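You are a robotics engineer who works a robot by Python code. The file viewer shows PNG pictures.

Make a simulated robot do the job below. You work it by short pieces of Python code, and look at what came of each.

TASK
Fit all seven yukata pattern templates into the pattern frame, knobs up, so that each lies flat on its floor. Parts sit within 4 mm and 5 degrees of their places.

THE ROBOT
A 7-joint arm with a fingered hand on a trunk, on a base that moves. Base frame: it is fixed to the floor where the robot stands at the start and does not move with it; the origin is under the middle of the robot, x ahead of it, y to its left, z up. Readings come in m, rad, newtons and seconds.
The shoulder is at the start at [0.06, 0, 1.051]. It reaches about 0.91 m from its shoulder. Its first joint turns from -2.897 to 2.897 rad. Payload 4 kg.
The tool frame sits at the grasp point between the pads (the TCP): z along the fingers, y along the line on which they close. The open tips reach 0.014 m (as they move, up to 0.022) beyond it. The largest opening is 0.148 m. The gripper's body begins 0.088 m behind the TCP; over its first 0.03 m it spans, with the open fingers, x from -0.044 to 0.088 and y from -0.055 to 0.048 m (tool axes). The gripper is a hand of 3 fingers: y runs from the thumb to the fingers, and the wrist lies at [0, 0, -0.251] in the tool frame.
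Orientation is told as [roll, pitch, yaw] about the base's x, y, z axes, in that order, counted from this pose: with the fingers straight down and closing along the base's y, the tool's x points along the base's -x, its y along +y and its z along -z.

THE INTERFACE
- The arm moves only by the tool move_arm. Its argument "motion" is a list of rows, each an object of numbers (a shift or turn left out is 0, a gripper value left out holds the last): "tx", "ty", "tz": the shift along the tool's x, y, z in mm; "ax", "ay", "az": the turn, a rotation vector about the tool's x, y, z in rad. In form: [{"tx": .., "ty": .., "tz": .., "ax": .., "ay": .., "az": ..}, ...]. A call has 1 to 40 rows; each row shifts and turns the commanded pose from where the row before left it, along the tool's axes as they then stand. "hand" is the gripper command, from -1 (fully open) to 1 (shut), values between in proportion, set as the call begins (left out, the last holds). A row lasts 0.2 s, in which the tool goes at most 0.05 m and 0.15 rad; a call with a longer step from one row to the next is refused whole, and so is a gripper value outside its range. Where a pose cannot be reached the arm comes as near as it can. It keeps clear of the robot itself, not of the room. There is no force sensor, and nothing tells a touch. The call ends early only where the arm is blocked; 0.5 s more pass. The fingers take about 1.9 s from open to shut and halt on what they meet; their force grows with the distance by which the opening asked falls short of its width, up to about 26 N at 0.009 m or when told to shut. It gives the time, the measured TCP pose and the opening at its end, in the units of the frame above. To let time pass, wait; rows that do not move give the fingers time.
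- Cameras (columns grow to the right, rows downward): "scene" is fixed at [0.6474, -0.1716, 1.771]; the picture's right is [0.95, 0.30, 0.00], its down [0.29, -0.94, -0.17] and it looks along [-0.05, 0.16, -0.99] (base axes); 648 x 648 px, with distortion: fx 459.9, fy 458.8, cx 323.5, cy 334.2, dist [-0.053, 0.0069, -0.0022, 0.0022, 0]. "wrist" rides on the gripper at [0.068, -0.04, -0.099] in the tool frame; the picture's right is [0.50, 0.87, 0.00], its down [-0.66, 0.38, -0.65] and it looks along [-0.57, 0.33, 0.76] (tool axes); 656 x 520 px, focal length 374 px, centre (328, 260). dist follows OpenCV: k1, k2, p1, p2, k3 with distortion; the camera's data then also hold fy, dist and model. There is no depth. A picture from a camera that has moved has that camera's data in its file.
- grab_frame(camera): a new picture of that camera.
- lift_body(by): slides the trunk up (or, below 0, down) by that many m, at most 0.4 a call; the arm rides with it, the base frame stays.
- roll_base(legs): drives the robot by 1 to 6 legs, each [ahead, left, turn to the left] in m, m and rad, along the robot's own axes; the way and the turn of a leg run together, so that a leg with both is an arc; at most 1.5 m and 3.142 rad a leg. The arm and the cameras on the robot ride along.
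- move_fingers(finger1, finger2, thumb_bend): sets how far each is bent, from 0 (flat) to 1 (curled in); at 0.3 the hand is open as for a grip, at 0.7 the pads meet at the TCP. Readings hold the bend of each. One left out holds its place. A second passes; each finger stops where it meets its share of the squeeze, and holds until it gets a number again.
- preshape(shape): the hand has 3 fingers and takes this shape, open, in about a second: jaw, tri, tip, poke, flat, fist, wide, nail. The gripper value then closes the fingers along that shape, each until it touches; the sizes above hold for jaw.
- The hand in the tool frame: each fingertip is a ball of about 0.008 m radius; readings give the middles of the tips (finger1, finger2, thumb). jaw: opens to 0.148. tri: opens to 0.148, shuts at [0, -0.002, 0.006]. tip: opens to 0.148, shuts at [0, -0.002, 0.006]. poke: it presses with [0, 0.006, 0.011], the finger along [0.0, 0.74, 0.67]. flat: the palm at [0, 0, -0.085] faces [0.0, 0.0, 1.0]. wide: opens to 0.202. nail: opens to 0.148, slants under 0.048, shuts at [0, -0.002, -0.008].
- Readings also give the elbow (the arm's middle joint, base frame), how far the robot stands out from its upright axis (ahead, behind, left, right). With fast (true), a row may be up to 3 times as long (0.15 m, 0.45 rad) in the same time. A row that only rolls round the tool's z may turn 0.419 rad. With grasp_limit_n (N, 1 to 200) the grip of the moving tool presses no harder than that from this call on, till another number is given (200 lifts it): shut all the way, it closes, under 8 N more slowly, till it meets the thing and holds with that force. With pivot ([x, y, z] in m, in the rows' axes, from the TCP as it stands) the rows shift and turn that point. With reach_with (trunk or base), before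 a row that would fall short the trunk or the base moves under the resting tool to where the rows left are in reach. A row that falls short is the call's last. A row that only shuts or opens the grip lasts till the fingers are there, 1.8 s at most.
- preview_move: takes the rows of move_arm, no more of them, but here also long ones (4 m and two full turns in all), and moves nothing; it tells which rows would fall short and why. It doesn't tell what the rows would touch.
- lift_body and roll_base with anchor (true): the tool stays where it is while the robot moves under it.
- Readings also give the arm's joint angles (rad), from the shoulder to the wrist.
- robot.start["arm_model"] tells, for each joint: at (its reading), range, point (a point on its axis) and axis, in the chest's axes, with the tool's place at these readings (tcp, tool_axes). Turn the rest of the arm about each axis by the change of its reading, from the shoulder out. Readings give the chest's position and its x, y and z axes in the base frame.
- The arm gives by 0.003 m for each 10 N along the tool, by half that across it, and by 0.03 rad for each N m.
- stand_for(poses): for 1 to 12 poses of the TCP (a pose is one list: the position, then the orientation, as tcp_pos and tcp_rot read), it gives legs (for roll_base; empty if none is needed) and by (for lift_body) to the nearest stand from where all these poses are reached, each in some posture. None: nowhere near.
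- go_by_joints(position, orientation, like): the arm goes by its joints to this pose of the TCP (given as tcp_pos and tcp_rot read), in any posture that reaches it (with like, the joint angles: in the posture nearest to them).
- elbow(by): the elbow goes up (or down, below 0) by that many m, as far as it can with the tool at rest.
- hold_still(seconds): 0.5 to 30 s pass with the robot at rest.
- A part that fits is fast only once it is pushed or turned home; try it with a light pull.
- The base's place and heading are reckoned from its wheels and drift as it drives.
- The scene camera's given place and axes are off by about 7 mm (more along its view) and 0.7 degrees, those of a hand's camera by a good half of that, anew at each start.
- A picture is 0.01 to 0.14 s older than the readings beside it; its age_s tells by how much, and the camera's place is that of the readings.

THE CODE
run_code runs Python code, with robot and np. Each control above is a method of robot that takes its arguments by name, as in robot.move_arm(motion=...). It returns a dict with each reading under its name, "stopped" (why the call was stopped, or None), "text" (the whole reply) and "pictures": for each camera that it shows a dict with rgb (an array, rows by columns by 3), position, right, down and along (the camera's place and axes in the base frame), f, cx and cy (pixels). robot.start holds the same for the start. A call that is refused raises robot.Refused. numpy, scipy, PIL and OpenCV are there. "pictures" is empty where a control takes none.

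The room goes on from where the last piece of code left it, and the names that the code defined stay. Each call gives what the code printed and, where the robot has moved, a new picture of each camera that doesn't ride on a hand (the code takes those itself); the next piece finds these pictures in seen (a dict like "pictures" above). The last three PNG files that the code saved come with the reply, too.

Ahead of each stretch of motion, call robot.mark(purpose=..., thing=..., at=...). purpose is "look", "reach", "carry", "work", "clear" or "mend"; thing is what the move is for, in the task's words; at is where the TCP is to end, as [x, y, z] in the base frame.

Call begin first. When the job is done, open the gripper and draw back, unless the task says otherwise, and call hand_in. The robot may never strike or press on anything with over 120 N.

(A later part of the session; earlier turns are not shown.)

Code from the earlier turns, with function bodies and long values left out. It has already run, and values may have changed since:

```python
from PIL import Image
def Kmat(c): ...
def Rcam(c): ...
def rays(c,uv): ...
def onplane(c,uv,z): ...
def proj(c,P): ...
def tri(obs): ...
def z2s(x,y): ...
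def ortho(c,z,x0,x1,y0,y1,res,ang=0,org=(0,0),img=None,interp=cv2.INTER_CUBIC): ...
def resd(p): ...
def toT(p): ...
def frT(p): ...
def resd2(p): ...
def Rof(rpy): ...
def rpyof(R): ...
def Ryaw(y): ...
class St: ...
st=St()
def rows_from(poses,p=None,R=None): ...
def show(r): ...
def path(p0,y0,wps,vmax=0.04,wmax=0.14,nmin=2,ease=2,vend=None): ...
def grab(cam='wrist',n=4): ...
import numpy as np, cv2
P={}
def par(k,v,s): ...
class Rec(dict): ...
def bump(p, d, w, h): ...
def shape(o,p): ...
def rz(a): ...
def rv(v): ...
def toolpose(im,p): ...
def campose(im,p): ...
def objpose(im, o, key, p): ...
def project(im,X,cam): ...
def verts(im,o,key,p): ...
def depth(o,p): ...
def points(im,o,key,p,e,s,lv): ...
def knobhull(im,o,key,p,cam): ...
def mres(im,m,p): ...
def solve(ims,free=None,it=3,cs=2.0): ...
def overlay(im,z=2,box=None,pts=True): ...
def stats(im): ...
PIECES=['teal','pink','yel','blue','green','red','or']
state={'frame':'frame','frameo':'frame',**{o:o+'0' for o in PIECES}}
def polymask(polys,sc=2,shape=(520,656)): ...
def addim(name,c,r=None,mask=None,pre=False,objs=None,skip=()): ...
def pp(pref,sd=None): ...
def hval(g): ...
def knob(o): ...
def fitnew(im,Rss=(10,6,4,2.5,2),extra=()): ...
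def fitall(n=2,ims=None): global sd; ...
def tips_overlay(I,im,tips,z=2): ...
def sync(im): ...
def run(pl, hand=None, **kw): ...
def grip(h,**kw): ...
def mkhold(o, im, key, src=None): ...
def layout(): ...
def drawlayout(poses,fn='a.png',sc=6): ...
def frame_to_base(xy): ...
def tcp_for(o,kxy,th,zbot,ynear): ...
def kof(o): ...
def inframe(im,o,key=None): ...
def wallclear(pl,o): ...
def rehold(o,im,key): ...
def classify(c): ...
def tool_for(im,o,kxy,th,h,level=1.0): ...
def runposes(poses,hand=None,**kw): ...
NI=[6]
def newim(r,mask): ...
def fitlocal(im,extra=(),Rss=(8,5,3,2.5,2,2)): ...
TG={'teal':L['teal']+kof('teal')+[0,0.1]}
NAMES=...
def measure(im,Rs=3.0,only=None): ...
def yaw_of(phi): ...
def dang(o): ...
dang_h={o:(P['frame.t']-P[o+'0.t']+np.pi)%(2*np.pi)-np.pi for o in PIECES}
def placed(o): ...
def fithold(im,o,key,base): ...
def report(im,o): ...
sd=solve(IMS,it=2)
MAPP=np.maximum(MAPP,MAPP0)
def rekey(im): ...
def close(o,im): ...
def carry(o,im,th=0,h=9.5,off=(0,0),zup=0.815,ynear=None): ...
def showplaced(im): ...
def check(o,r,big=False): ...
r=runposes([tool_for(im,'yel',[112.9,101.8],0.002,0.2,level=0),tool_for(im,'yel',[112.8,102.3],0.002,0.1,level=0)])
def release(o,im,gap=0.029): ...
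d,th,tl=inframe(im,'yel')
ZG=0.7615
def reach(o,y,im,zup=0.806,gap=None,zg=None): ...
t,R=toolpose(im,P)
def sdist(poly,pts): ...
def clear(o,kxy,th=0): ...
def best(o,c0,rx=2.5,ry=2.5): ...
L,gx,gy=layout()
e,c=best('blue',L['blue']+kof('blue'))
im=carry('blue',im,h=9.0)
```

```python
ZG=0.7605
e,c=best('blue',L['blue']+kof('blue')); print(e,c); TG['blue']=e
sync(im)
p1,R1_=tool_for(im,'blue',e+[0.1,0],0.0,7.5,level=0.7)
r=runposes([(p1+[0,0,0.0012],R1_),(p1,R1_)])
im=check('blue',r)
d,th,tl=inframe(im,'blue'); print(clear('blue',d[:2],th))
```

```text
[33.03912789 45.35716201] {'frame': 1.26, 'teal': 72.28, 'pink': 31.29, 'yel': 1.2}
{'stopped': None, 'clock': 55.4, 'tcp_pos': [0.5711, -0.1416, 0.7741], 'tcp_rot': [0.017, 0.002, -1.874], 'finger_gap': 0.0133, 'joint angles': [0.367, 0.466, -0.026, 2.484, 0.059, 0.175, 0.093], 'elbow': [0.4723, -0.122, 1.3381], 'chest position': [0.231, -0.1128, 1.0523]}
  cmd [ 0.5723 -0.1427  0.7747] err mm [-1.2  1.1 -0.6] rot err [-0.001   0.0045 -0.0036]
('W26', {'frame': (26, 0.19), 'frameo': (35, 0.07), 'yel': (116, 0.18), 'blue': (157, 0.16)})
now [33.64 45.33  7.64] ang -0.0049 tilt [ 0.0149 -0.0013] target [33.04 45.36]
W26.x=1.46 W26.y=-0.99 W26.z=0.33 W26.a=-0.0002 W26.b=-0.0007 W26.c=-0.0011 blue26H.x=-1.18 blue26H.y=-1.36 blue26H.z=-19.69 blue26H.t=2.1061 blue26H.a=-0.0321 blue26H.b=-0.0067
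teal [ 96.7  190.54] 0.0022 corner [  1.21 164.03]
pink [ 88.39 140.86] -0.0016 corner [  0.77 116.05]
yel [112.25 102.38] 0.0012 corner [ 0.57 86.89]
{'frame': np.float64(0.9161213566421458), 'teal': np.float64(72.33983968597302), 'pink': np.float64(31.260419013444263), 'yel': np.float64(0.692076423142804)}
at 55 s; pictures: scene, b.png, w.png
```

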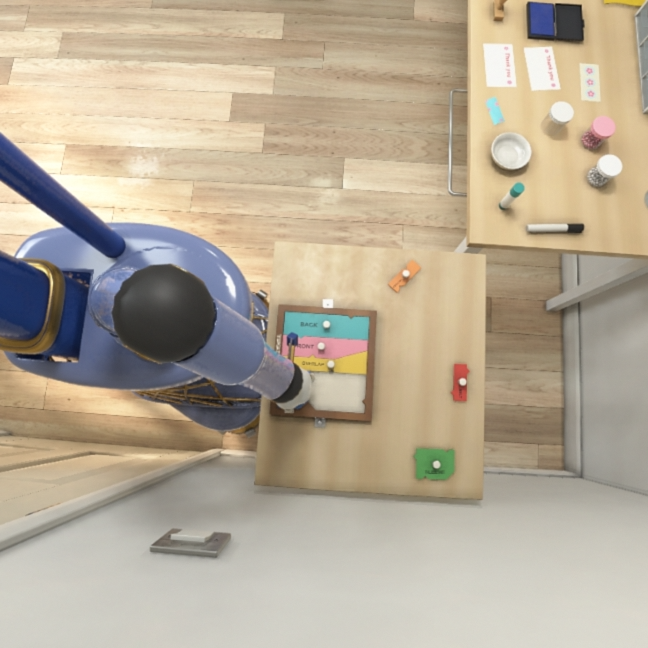

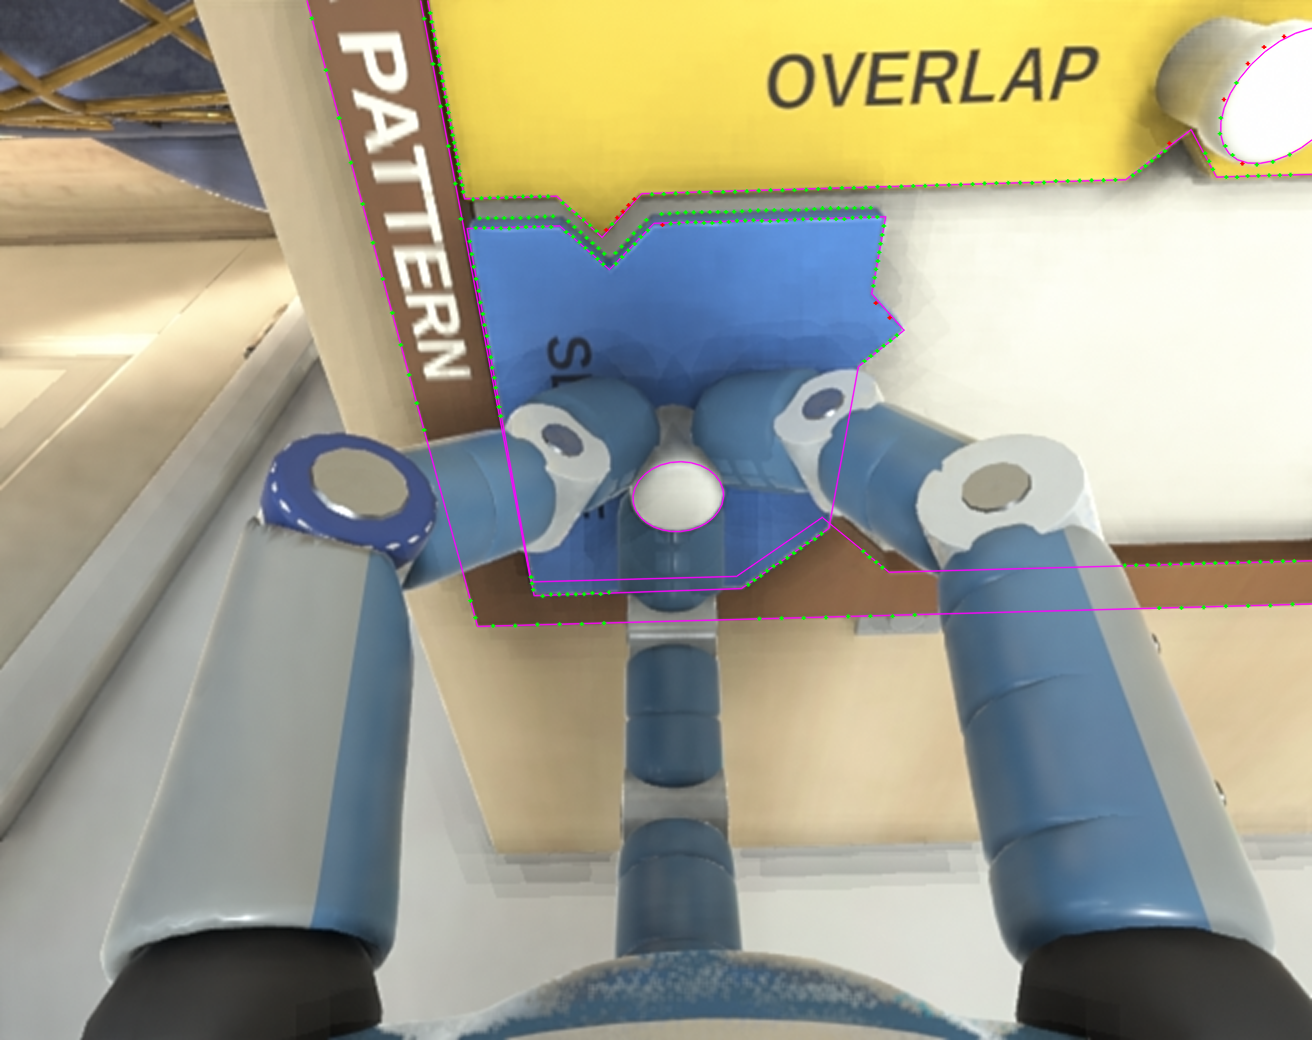

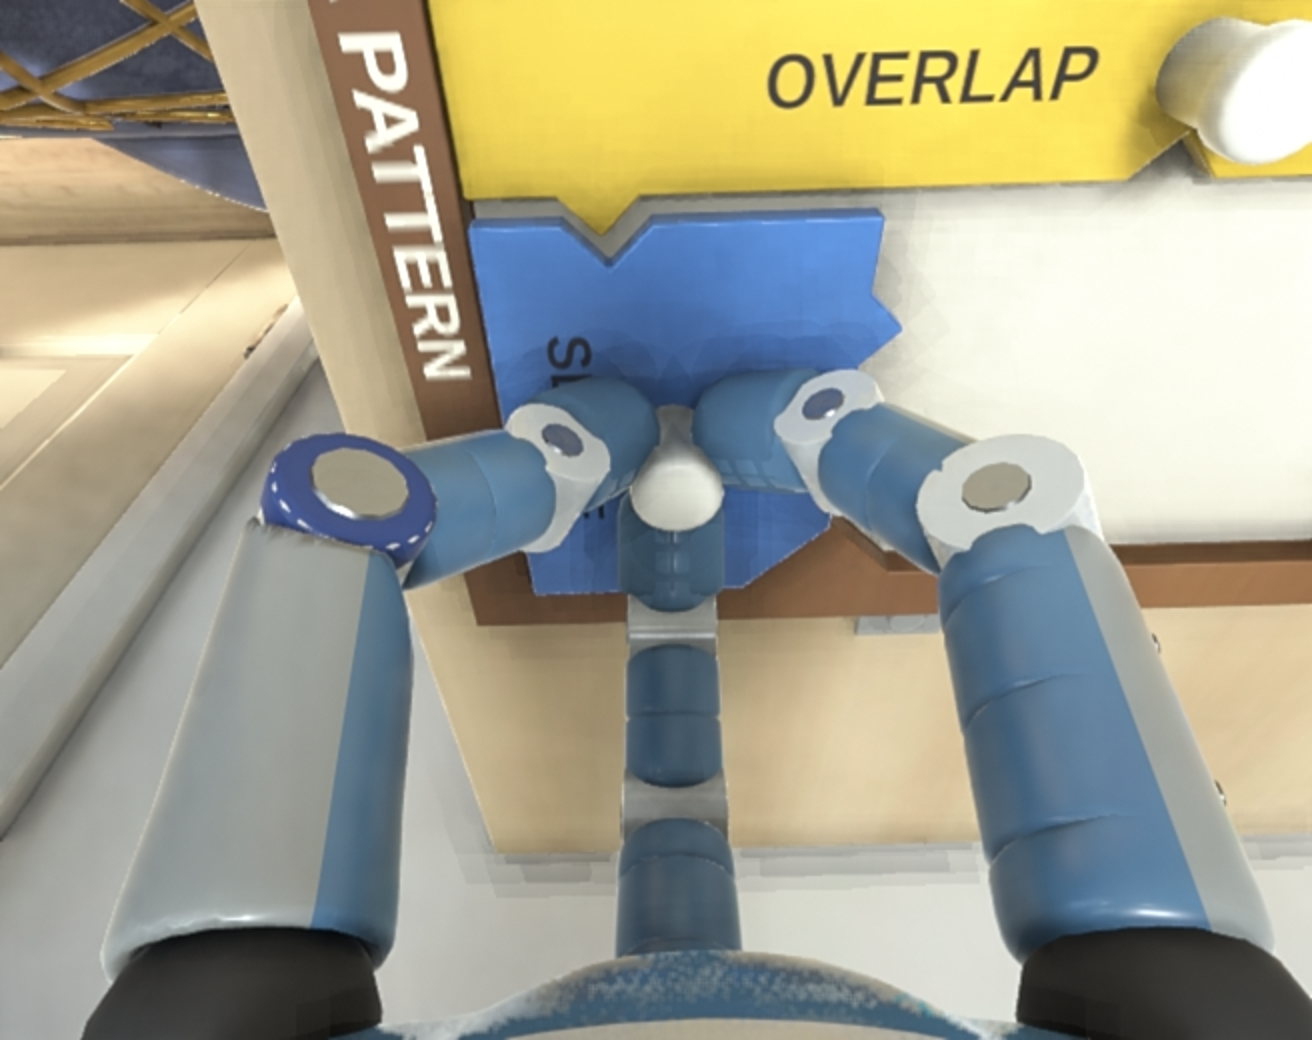

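```python
sync(im)
r=runposes([tool_for(im,'blue',xy,-0.002,h,level=0) for xy,h in(((33.3,45.35),6.0),((33.2,45.35),3.2),((32.7,45.3),1.2),((32.4,45.3),-0.1))])
im=check('blue',r)
d,th,tl=inframe(im,'blue'); print(clear('blue',d[:2],th))
if abs(d[2])<0.8 and np.abs(tl).max()<0.02 and d[0]<33.1: im=release('blue',im)
```

```text
{'stopped': None, 'clock': 56.5, 'tcp_pos': [0.5713, -0.1436, 0.7675], 'tcp_rot': [0.019, 0.003, -1.875], 'finger_gap': 0.0133, 'joint angles': [0.377, 0.49, -0.021, 2.485, 0.059, 0.147, 0.087], 'elbow': [0.4809, -0.126, 1.3309], 'chest position': [0.231, -0.1128, 1.0523]}
  cmd [ 0.5718 -0.1429  0.767 ] err mm [-0.5 -0.7  0.5] rot err [ 0.0025 -0.0012 -0.0032]
('W27', {'frame': (52, 0.17), 'frameo': (21, 0.15), 'yel': (107, 0.17), 'blue': (158, 0.17)})
now [32.1  44.16  0.25] ang -0.0006 tilt [0.0014 0.0006] target [33.04 45.36]
W27.x=0.08 W27.y=-0.43 W27.z=0.14 W27.a=-0.0006 W27.b=0.0002 W27.c=0.0001 blue27H.x=-1.21 blue27H.y=-1.08 blue27H.z=-19.84 blue27H.t=2.1105 blue27H.a=-0.0203 blue27H.b=-0.0034
teal [ 96.7  190.54] 0.0022 corner [  1.21 164.03]
pink [ 88.39 140.86] -0.0016 corner [  0.77 116.05]
yel [112.24 102.28] 0.0021 corner [ 0.56 86.79]
{'frame': np.float64(0.3298199462890625), 'teal': np.float64(73.48277899386575), 'pink': np.float64(32.50622743873277), 'yel': np.float64(2.128551931600859)}
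{'stopped': None, 'clock': 58.6, 'tcp_pos': [0.5701, -0.1445, 0.7697], 'tcp_rot': [0.019, 0.003, -1.875], 'finger_gap': 0.0286, 'joint angles': [0.377, 0.485, -0.023, 2.485, 0.059, 0.154, 0.087], 'elbow': [0.4763, -0.1226, 1.3335], 'chest position': [0.231, -0.1129, 1.0523]}
  cmd [ 0.5714 -0.1441  0.7695] err mm [-1.3 -0.4  0.2] rot err [ 0.001   0.0001 -0.0001]
[[0.0187, 0.012, 0.0058], [-0.0183, 0.0112, 0.007], [0.0001, -0.0232, 0.0052]]
('W28', {'frame': (48, 0.1), 'frameo': (16, 0.13), 'yel': (107, 0.16), 'blue': (103, 0.16)})
teal [ 96.76 190.42] 0.0026 corner [  1.3  163.88]
pink [ 88.48 140.73] -0.0012 corner [  0.87 115.91]
yel [112.15 102.12] 0.0023 corner [ 0.57 86.6 ]
blue [32.1  43.91] 0.0005 corner [0.4 0.3]
at 59 s; pictures: scene, w.png, b.png
```

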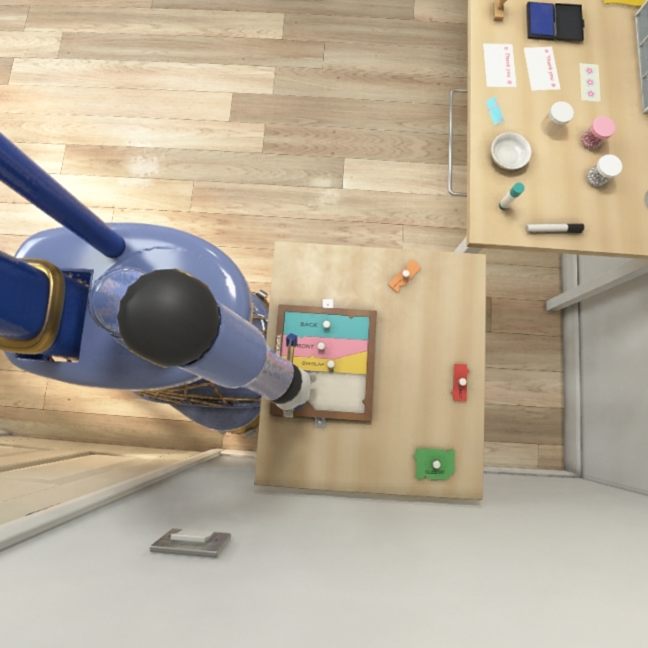

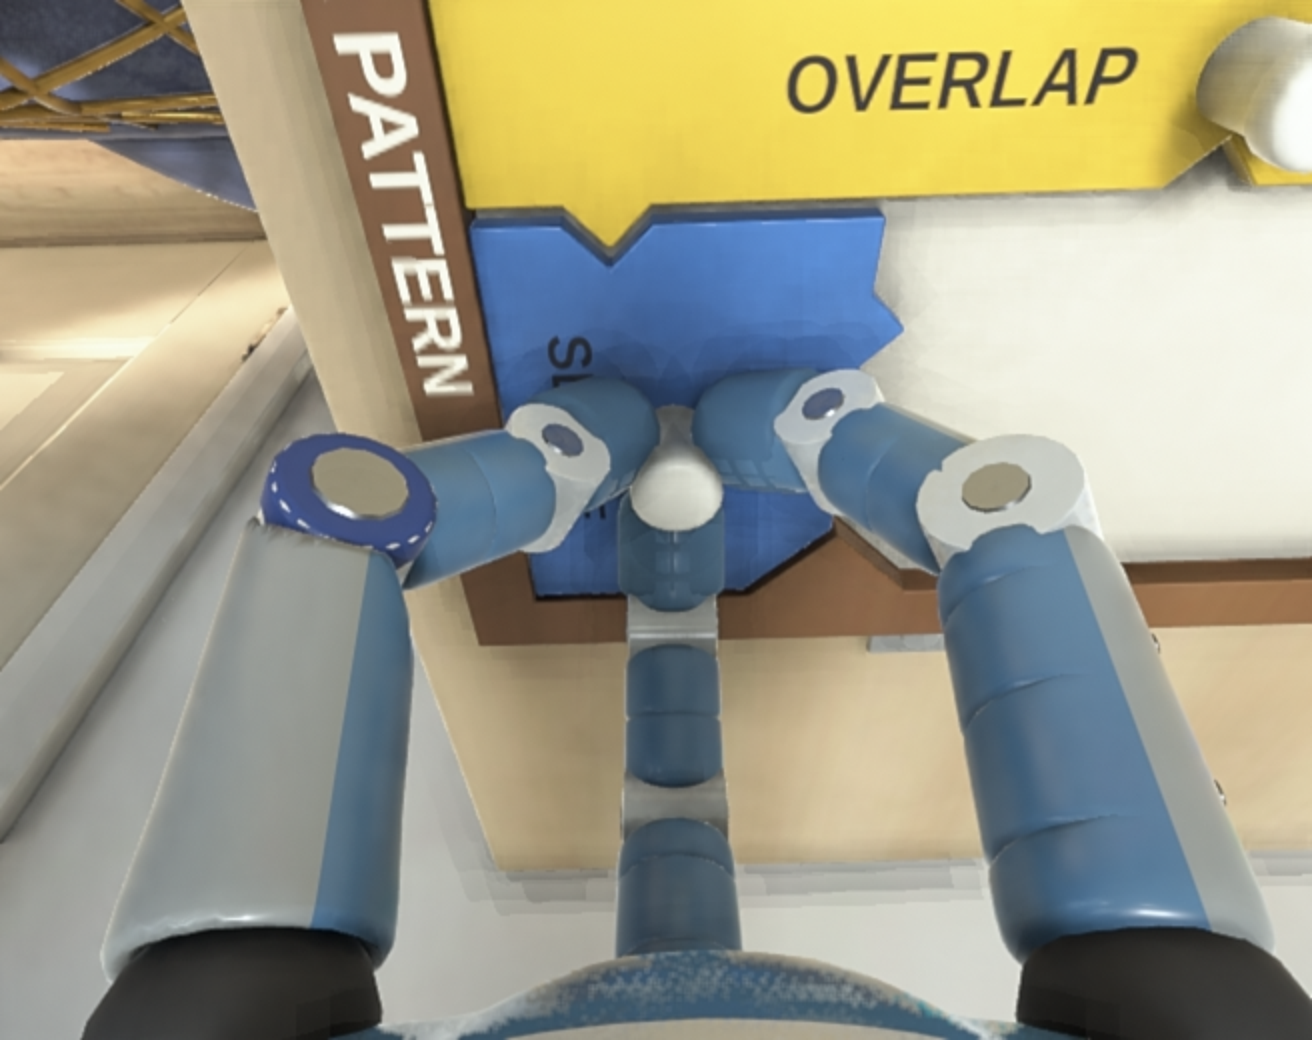

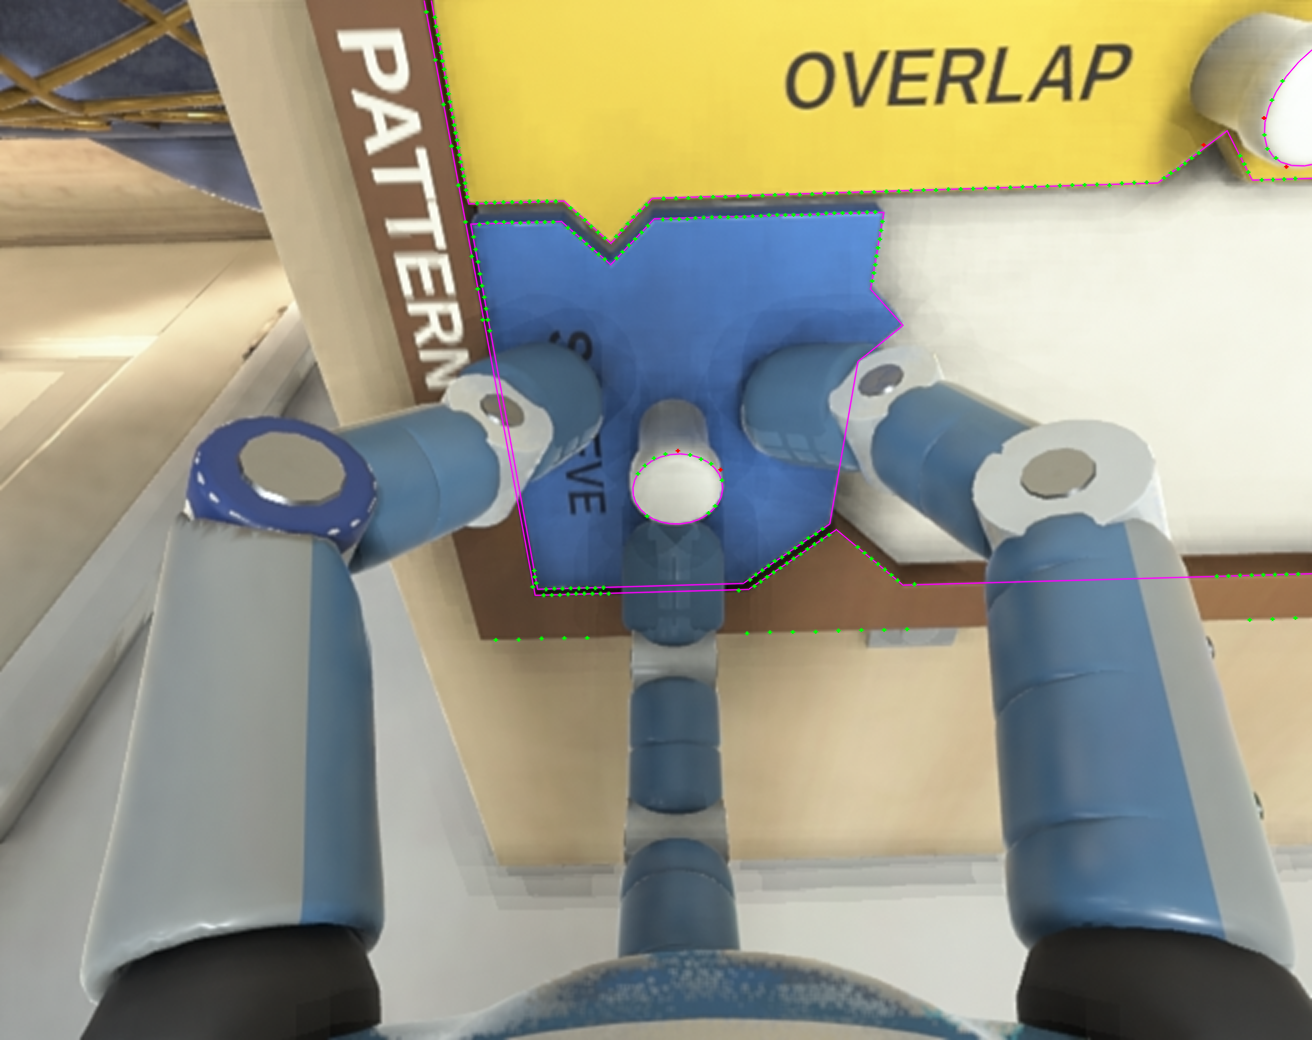

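```python
print(toT(knob('green')))
im=reach('green',yaw_of(-90)-dang_h['green'],im)
t,R=toolpose(im,P)
if np.linalg.norm((knob('green')*1000-t)[:2])<4 and st.last['stopped'] is None: im=close('green',im)
```

```text
[0.39340277 0.06499781]
18 every row is in reach
{'stopped': None, 'clock': 62.6, 'tcp_pos': [0.916, -0.2039, 0.762], 'tcp_rot': [-0.001, 0.003, -0.254], 'finger_gap': 0.0276, 'joint angles': [0.541, 1.267, 0.363, 0.796, -0.384, 1.129, -1.335], 'elbow': [0.6067, -0.1852, 1.1197], 'chest position': [0.2316, -0.1119, 1.0508]}
  cmd [ 0.9155 -0.2069  0.7605] -0.2586 err mm [0.5 3.  1.5] rot err [-0.0002  0.0032  0.0046]
('W29', {'green': (158, 0.17), 'red': (28, 0.14)})
knob-tcp [-0.97 -2.63 -2.47]
green.W=64.87(0.12) green.H=82.89(0.19) green.ch=17.58(0.3) green.a=17.47(0.2) green.b=47.41(0.11) green.c=63.31(0.2) green.kx=33.59(0.14) green.ky=43.32(0.19) green0.x=915.32(0.31) green0.y=-206.91(0.3) green0.t=1.8357(0.0014) W29.x=0.28(0.27) W29.y=-0.43(0.27) W29.z=-0.72(0.21) W29.a=-0.0004(0.0009) W29.b=0.0001(0.0011) W29.c=-0.0007(0.00085)
{'stopped': None, 'clock': 64.3, 'tcp_pos': [0.9149, -0.2067, 0.7603], 'tcp_rot': [-0.001, 0.003, -0.256], 'finger_gap': 0.0096, 'joint angles': [0.546, 1.264, 0.363, 0.806, -0.386, 1.124, -1.337], 'elbow': [0.6101, -0.1864, 1.1182], 'chest position': [0.2317, -0.1119, 1.0508]}
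  cmd [ 0.9153 -0.2069  0.7605] err mm [-0.4  0.2 -0.2] rot err [ 0.0005  0.0011 -0.0017]
('W30', {'green': (153, 0.1), 'red': (39, 0.07)})
green.W=64.84(0.12) green.H=82.91(0.18) green.ch=17.88(0.24) green.a=17.54(0.15) green.b=47.37(0.1) green.c=63.14(0.18) green.kx=33.56(0.14) green.ky=43.35(0.18) W30.x=-0.03(0.36) W30.y=-0.02(0.46) W30.z=-0.10(0.36) W30.a=-0.0000(0.0011) W30.b=0.0000(0.0012) W30.c=-0.0000(0.0012) green30H.x=1.06(0.19) green30H.y=0.97(0.19) green30H.z=-20.49(0.32) green30H.t=2.0892(0.0019) green30H.a=0.0034(0.0041) green30H.b=-0.0084(0.0042)
lifted by 0.7624740097200684 tilt [-0.00744897 -0.00093954]
at 64 s; pictures: scene, a.png, b.png
```

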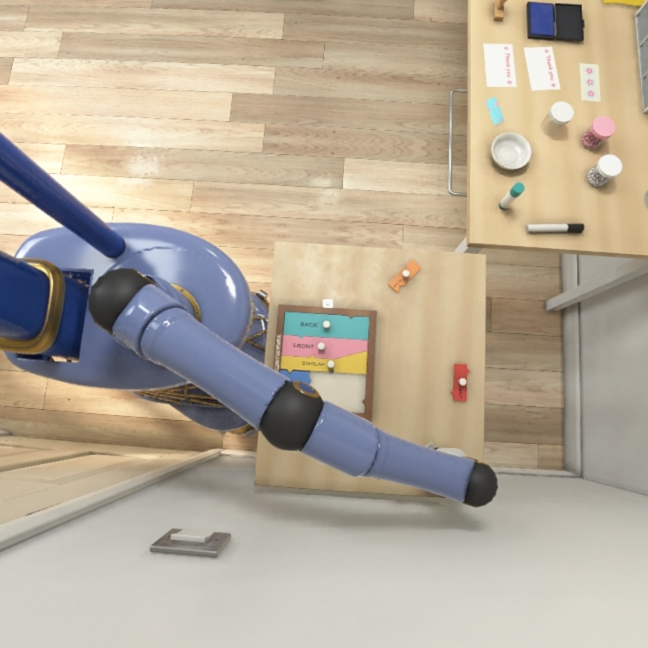

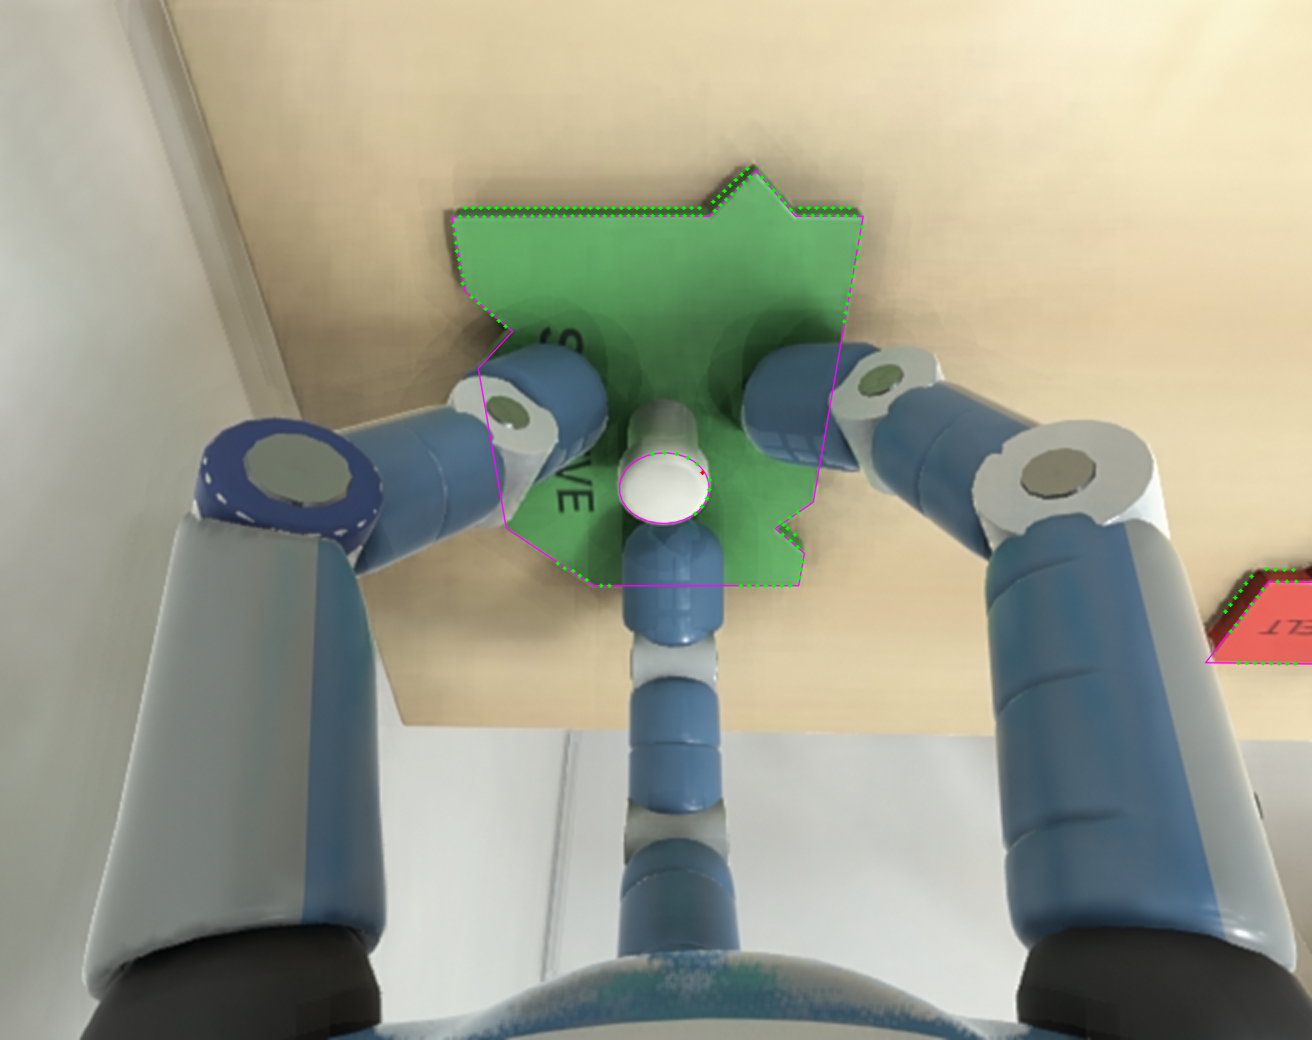

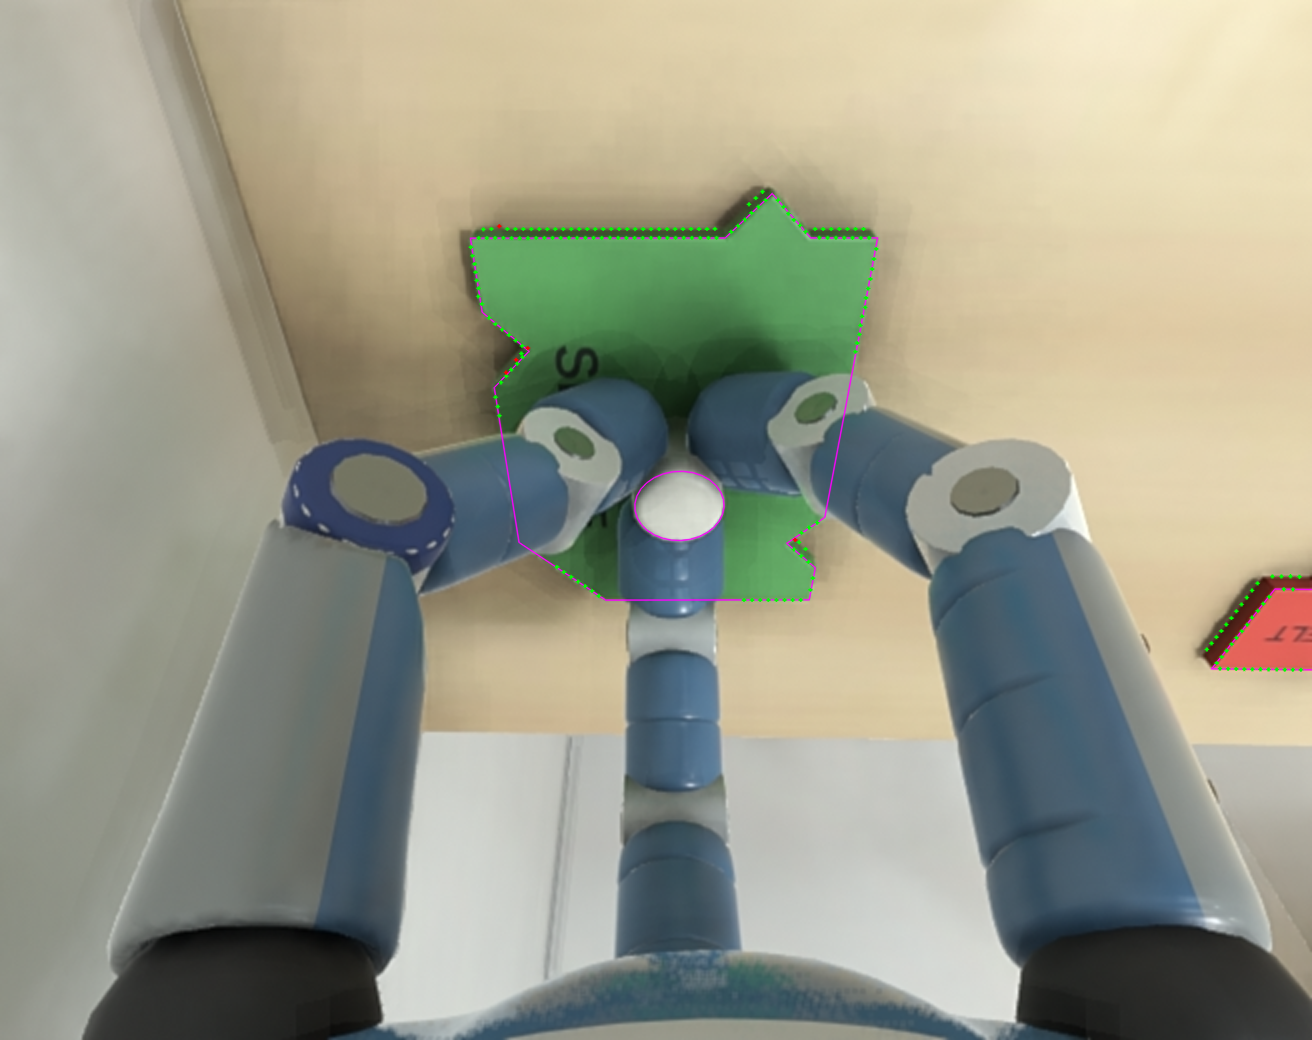

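```python
L,gx,gy=layout()
e,c=best('green',L['green']+kof('green')); print(e,c,e-kof('green'))
TG['green']=e
im=carry('green',im,h=9.0)
d,th,tl=inframe(im,'green'); print(clear('green',d[:2],th))
```

```text
[101.2050432   44.73441135] {'frame': 1.39, 'teal': 72.81, 'pink': 24.76, 'yel': 1.42, 'blue': 1.38} [67.64446255  1.38797619]
20 every row is in reach wall 0.030680736674237527
{'stopped': None, 'clock': 68.8, 'tcp_pos': [0.6376, -0.1245, 0.7764], 'tcp_rot': [0.002, 0.003, -1.85], 'finger_gap': 0.0091, 'joint angles': [0.316, 0.545, 0.0, 2.262, 0.007, 0.333, 0.195], 'elbow': [0.4959, -0.1161, 1.3218], 'chest position': [0.2315, -0.1119, 1.0508]}
  cmd [ 0.6374 -0.1245  0.7769] -1.8534 err mm [ 0.2  0.  -0.5] rot err [ 0.0023 -0.0028  0.0034]
('W31', {'frame': (45, 0.09), 'frameo': (43, 0.07), 'yel': (160, 0.24), 'blue': (92, 0.15), 'green': (152, 0.15)})
now [100.35  44.47   9.6 ] ang -0.0085 tilt [0.0116 0.0115] target [101.21  44.73]
W31.x=-0.87 W31.y=-0.53 W31.z=0.27 W31.a=-0.0001 W31.b=-0.0004 W31.c=-0.0003 green31H.x=1.10 green31H.y=0.84 green31H.z=-19.86 green31H.t=2.0783 green31H.a=-0.0066 green31H.b=-0.0186
teal [ 96.73 190.36] 0.0024 corner [  1.28 163.82]
pink [ 88.44 140.68] -0.0014 corner [  0.84 115.86]
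yel [112.14 102.09] 0.0019 corner [ 0.55 86.57]
blue [32.   43.98] -0.0006 corner [0.33 0.34]
{'frame': np.float64(0.874809799194336), 'teal': np.float64(73.17581531392396), 'pink': np.float64(25.131319554798498), 'yel': np.float64(2.006658811303715), 'blue': np.float64(0.8051790878336863)}
at 69 s; pictures: scene, b.png, w.png
```

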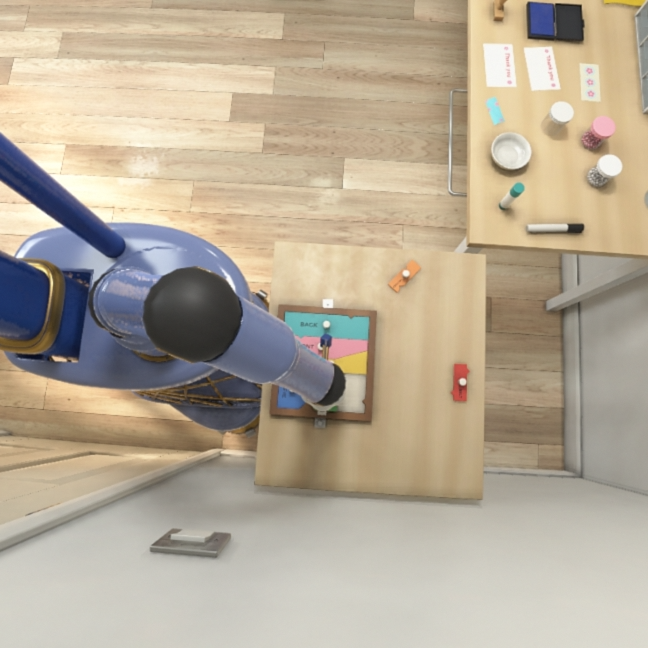

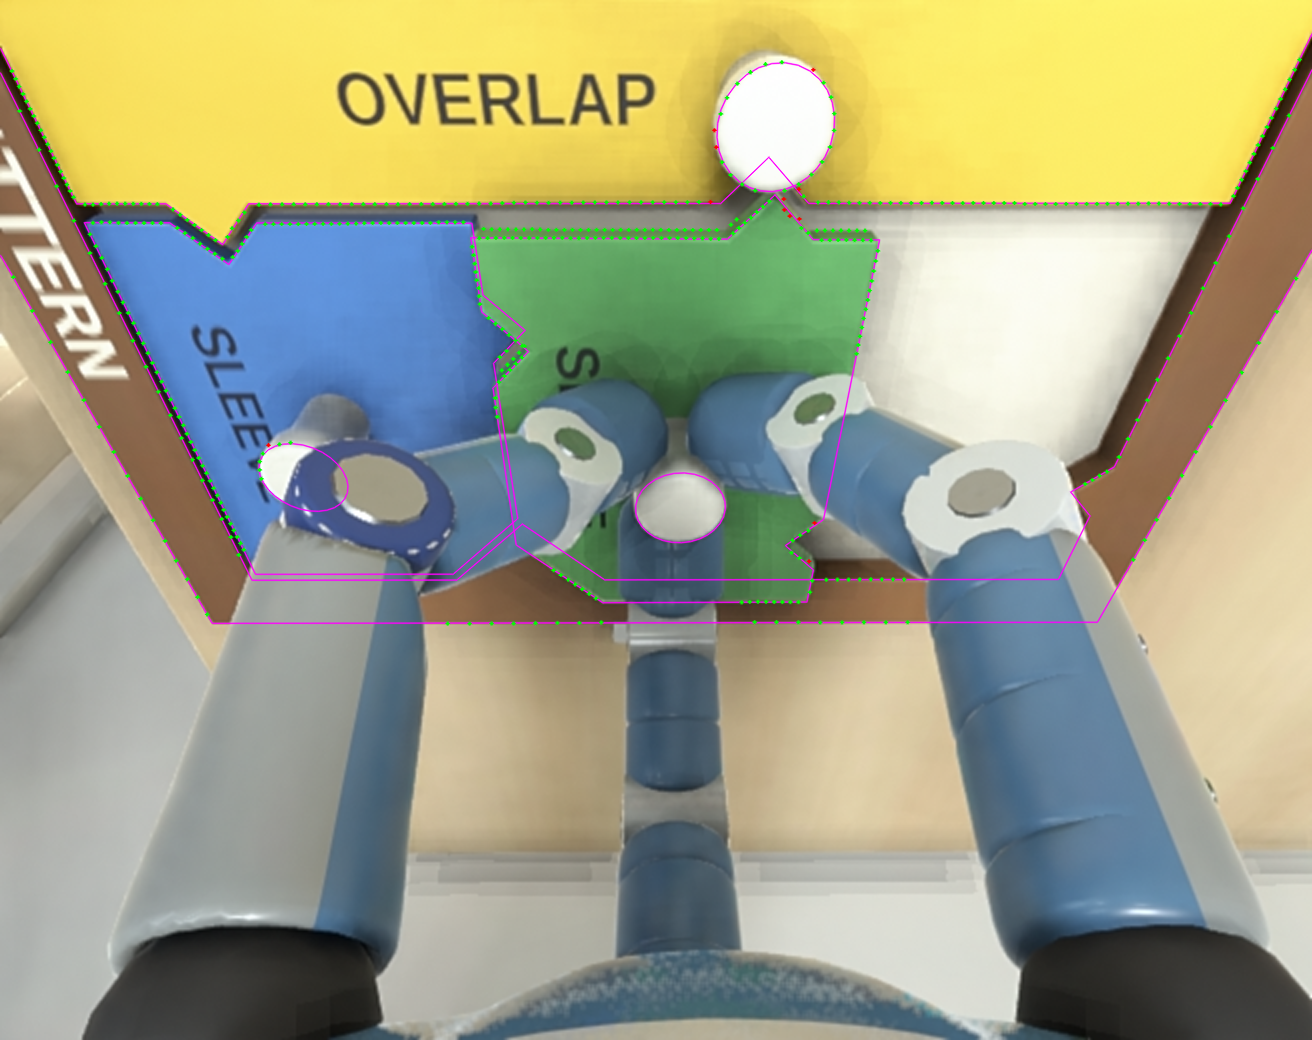

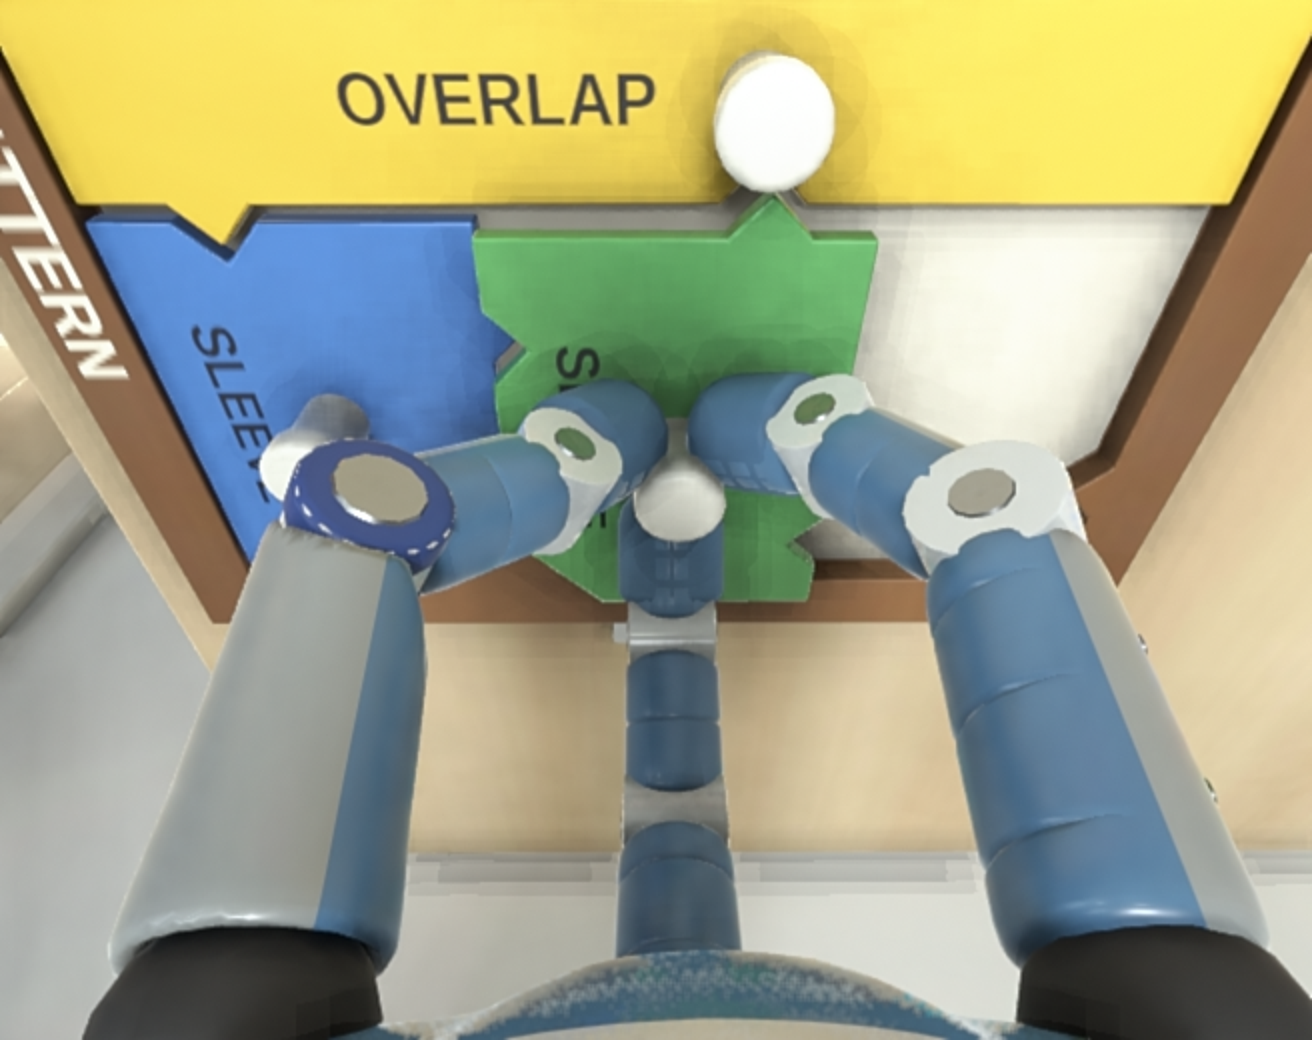

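```python
sync(im)
r=runposes([tool_for(im,'green',xy,0.0,h,level=0) for xy,h in(((101.0,44.9),8.0),((101.1,44.9),5.5),((101.1,44.9),3.0),((100.5,44.7),1.2),((100.1,44.6),-0.1))])
im=check('green',r)
d,th,tl=inframe(im,'green'); print(clear('green',d[:2],th))
if abs(d[2])<0.8 and np.abs(tl).max()<0.02 and d[0]<100.9: im=release('green',im)
```

```text
{'stopped': None, 'clock': 70.0, 'tcp_pos': [0.6365, -0.1244, 0.7668], 'tcp_rot': [0.005, -0.001, -1.845], 'finger_gap': 0.0093, 'joint angles': [0.309, 0.571, -0.003, 2.258, 0.002, 0.305, 0.197], 'elbow': [0.5026, -0.1125, 1.3147], 'chest position': [0.2315, -0.1119, 1.0509]}
  cmd [ 0.6365 -0.125   0.7671] err mm [ 0.   0.6 -0.3] rot err [-0.0045 -0.0017 -0.0026]
('W32', {'frame': (60, 0.11), 'frameo': (27, 0.07), 'yel': (140, 0.14), 'blue': (121, 0.16), 'green': (145, 0.15)})
now [101.65  43.98   0.22] ang -0.0012 tilt [0.006  0.0065] target [101.21  44.73]
W32.x=0.90 W32.y=-0.50 W32.z=0.58 W32.a=0.0004 W32.b=-0.0003 W32.c=0.0001 green32H.x=1.08 green32H.y=1.20 green32H.z=-20.08 green32H.t=2.0794 green32H.a=-0.0081 green32H.b=-0.0083
teal [ 96.73 190.36] 0.0024 corner [  1.28 163.82]
pink [ 88.44 140.68] -0.0014 corner [  0.84 115.86]
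yel [112.13 102.19] 0.0016 corner [ 0.55 86.68]
blue [32.02 44.19] -0.001 corner [0.35 0.56]
{'frame': np.float64(0.6180352783203125), 'teal': np.float64(73.55943805658156), 'pink': np.float64(25.51128788822627), 'yel': np.float64(1.6753649991801018), 'blue': np.float64(2.1481131562630846)}
at 70 s; pictures: scene, b.png, w.png
```

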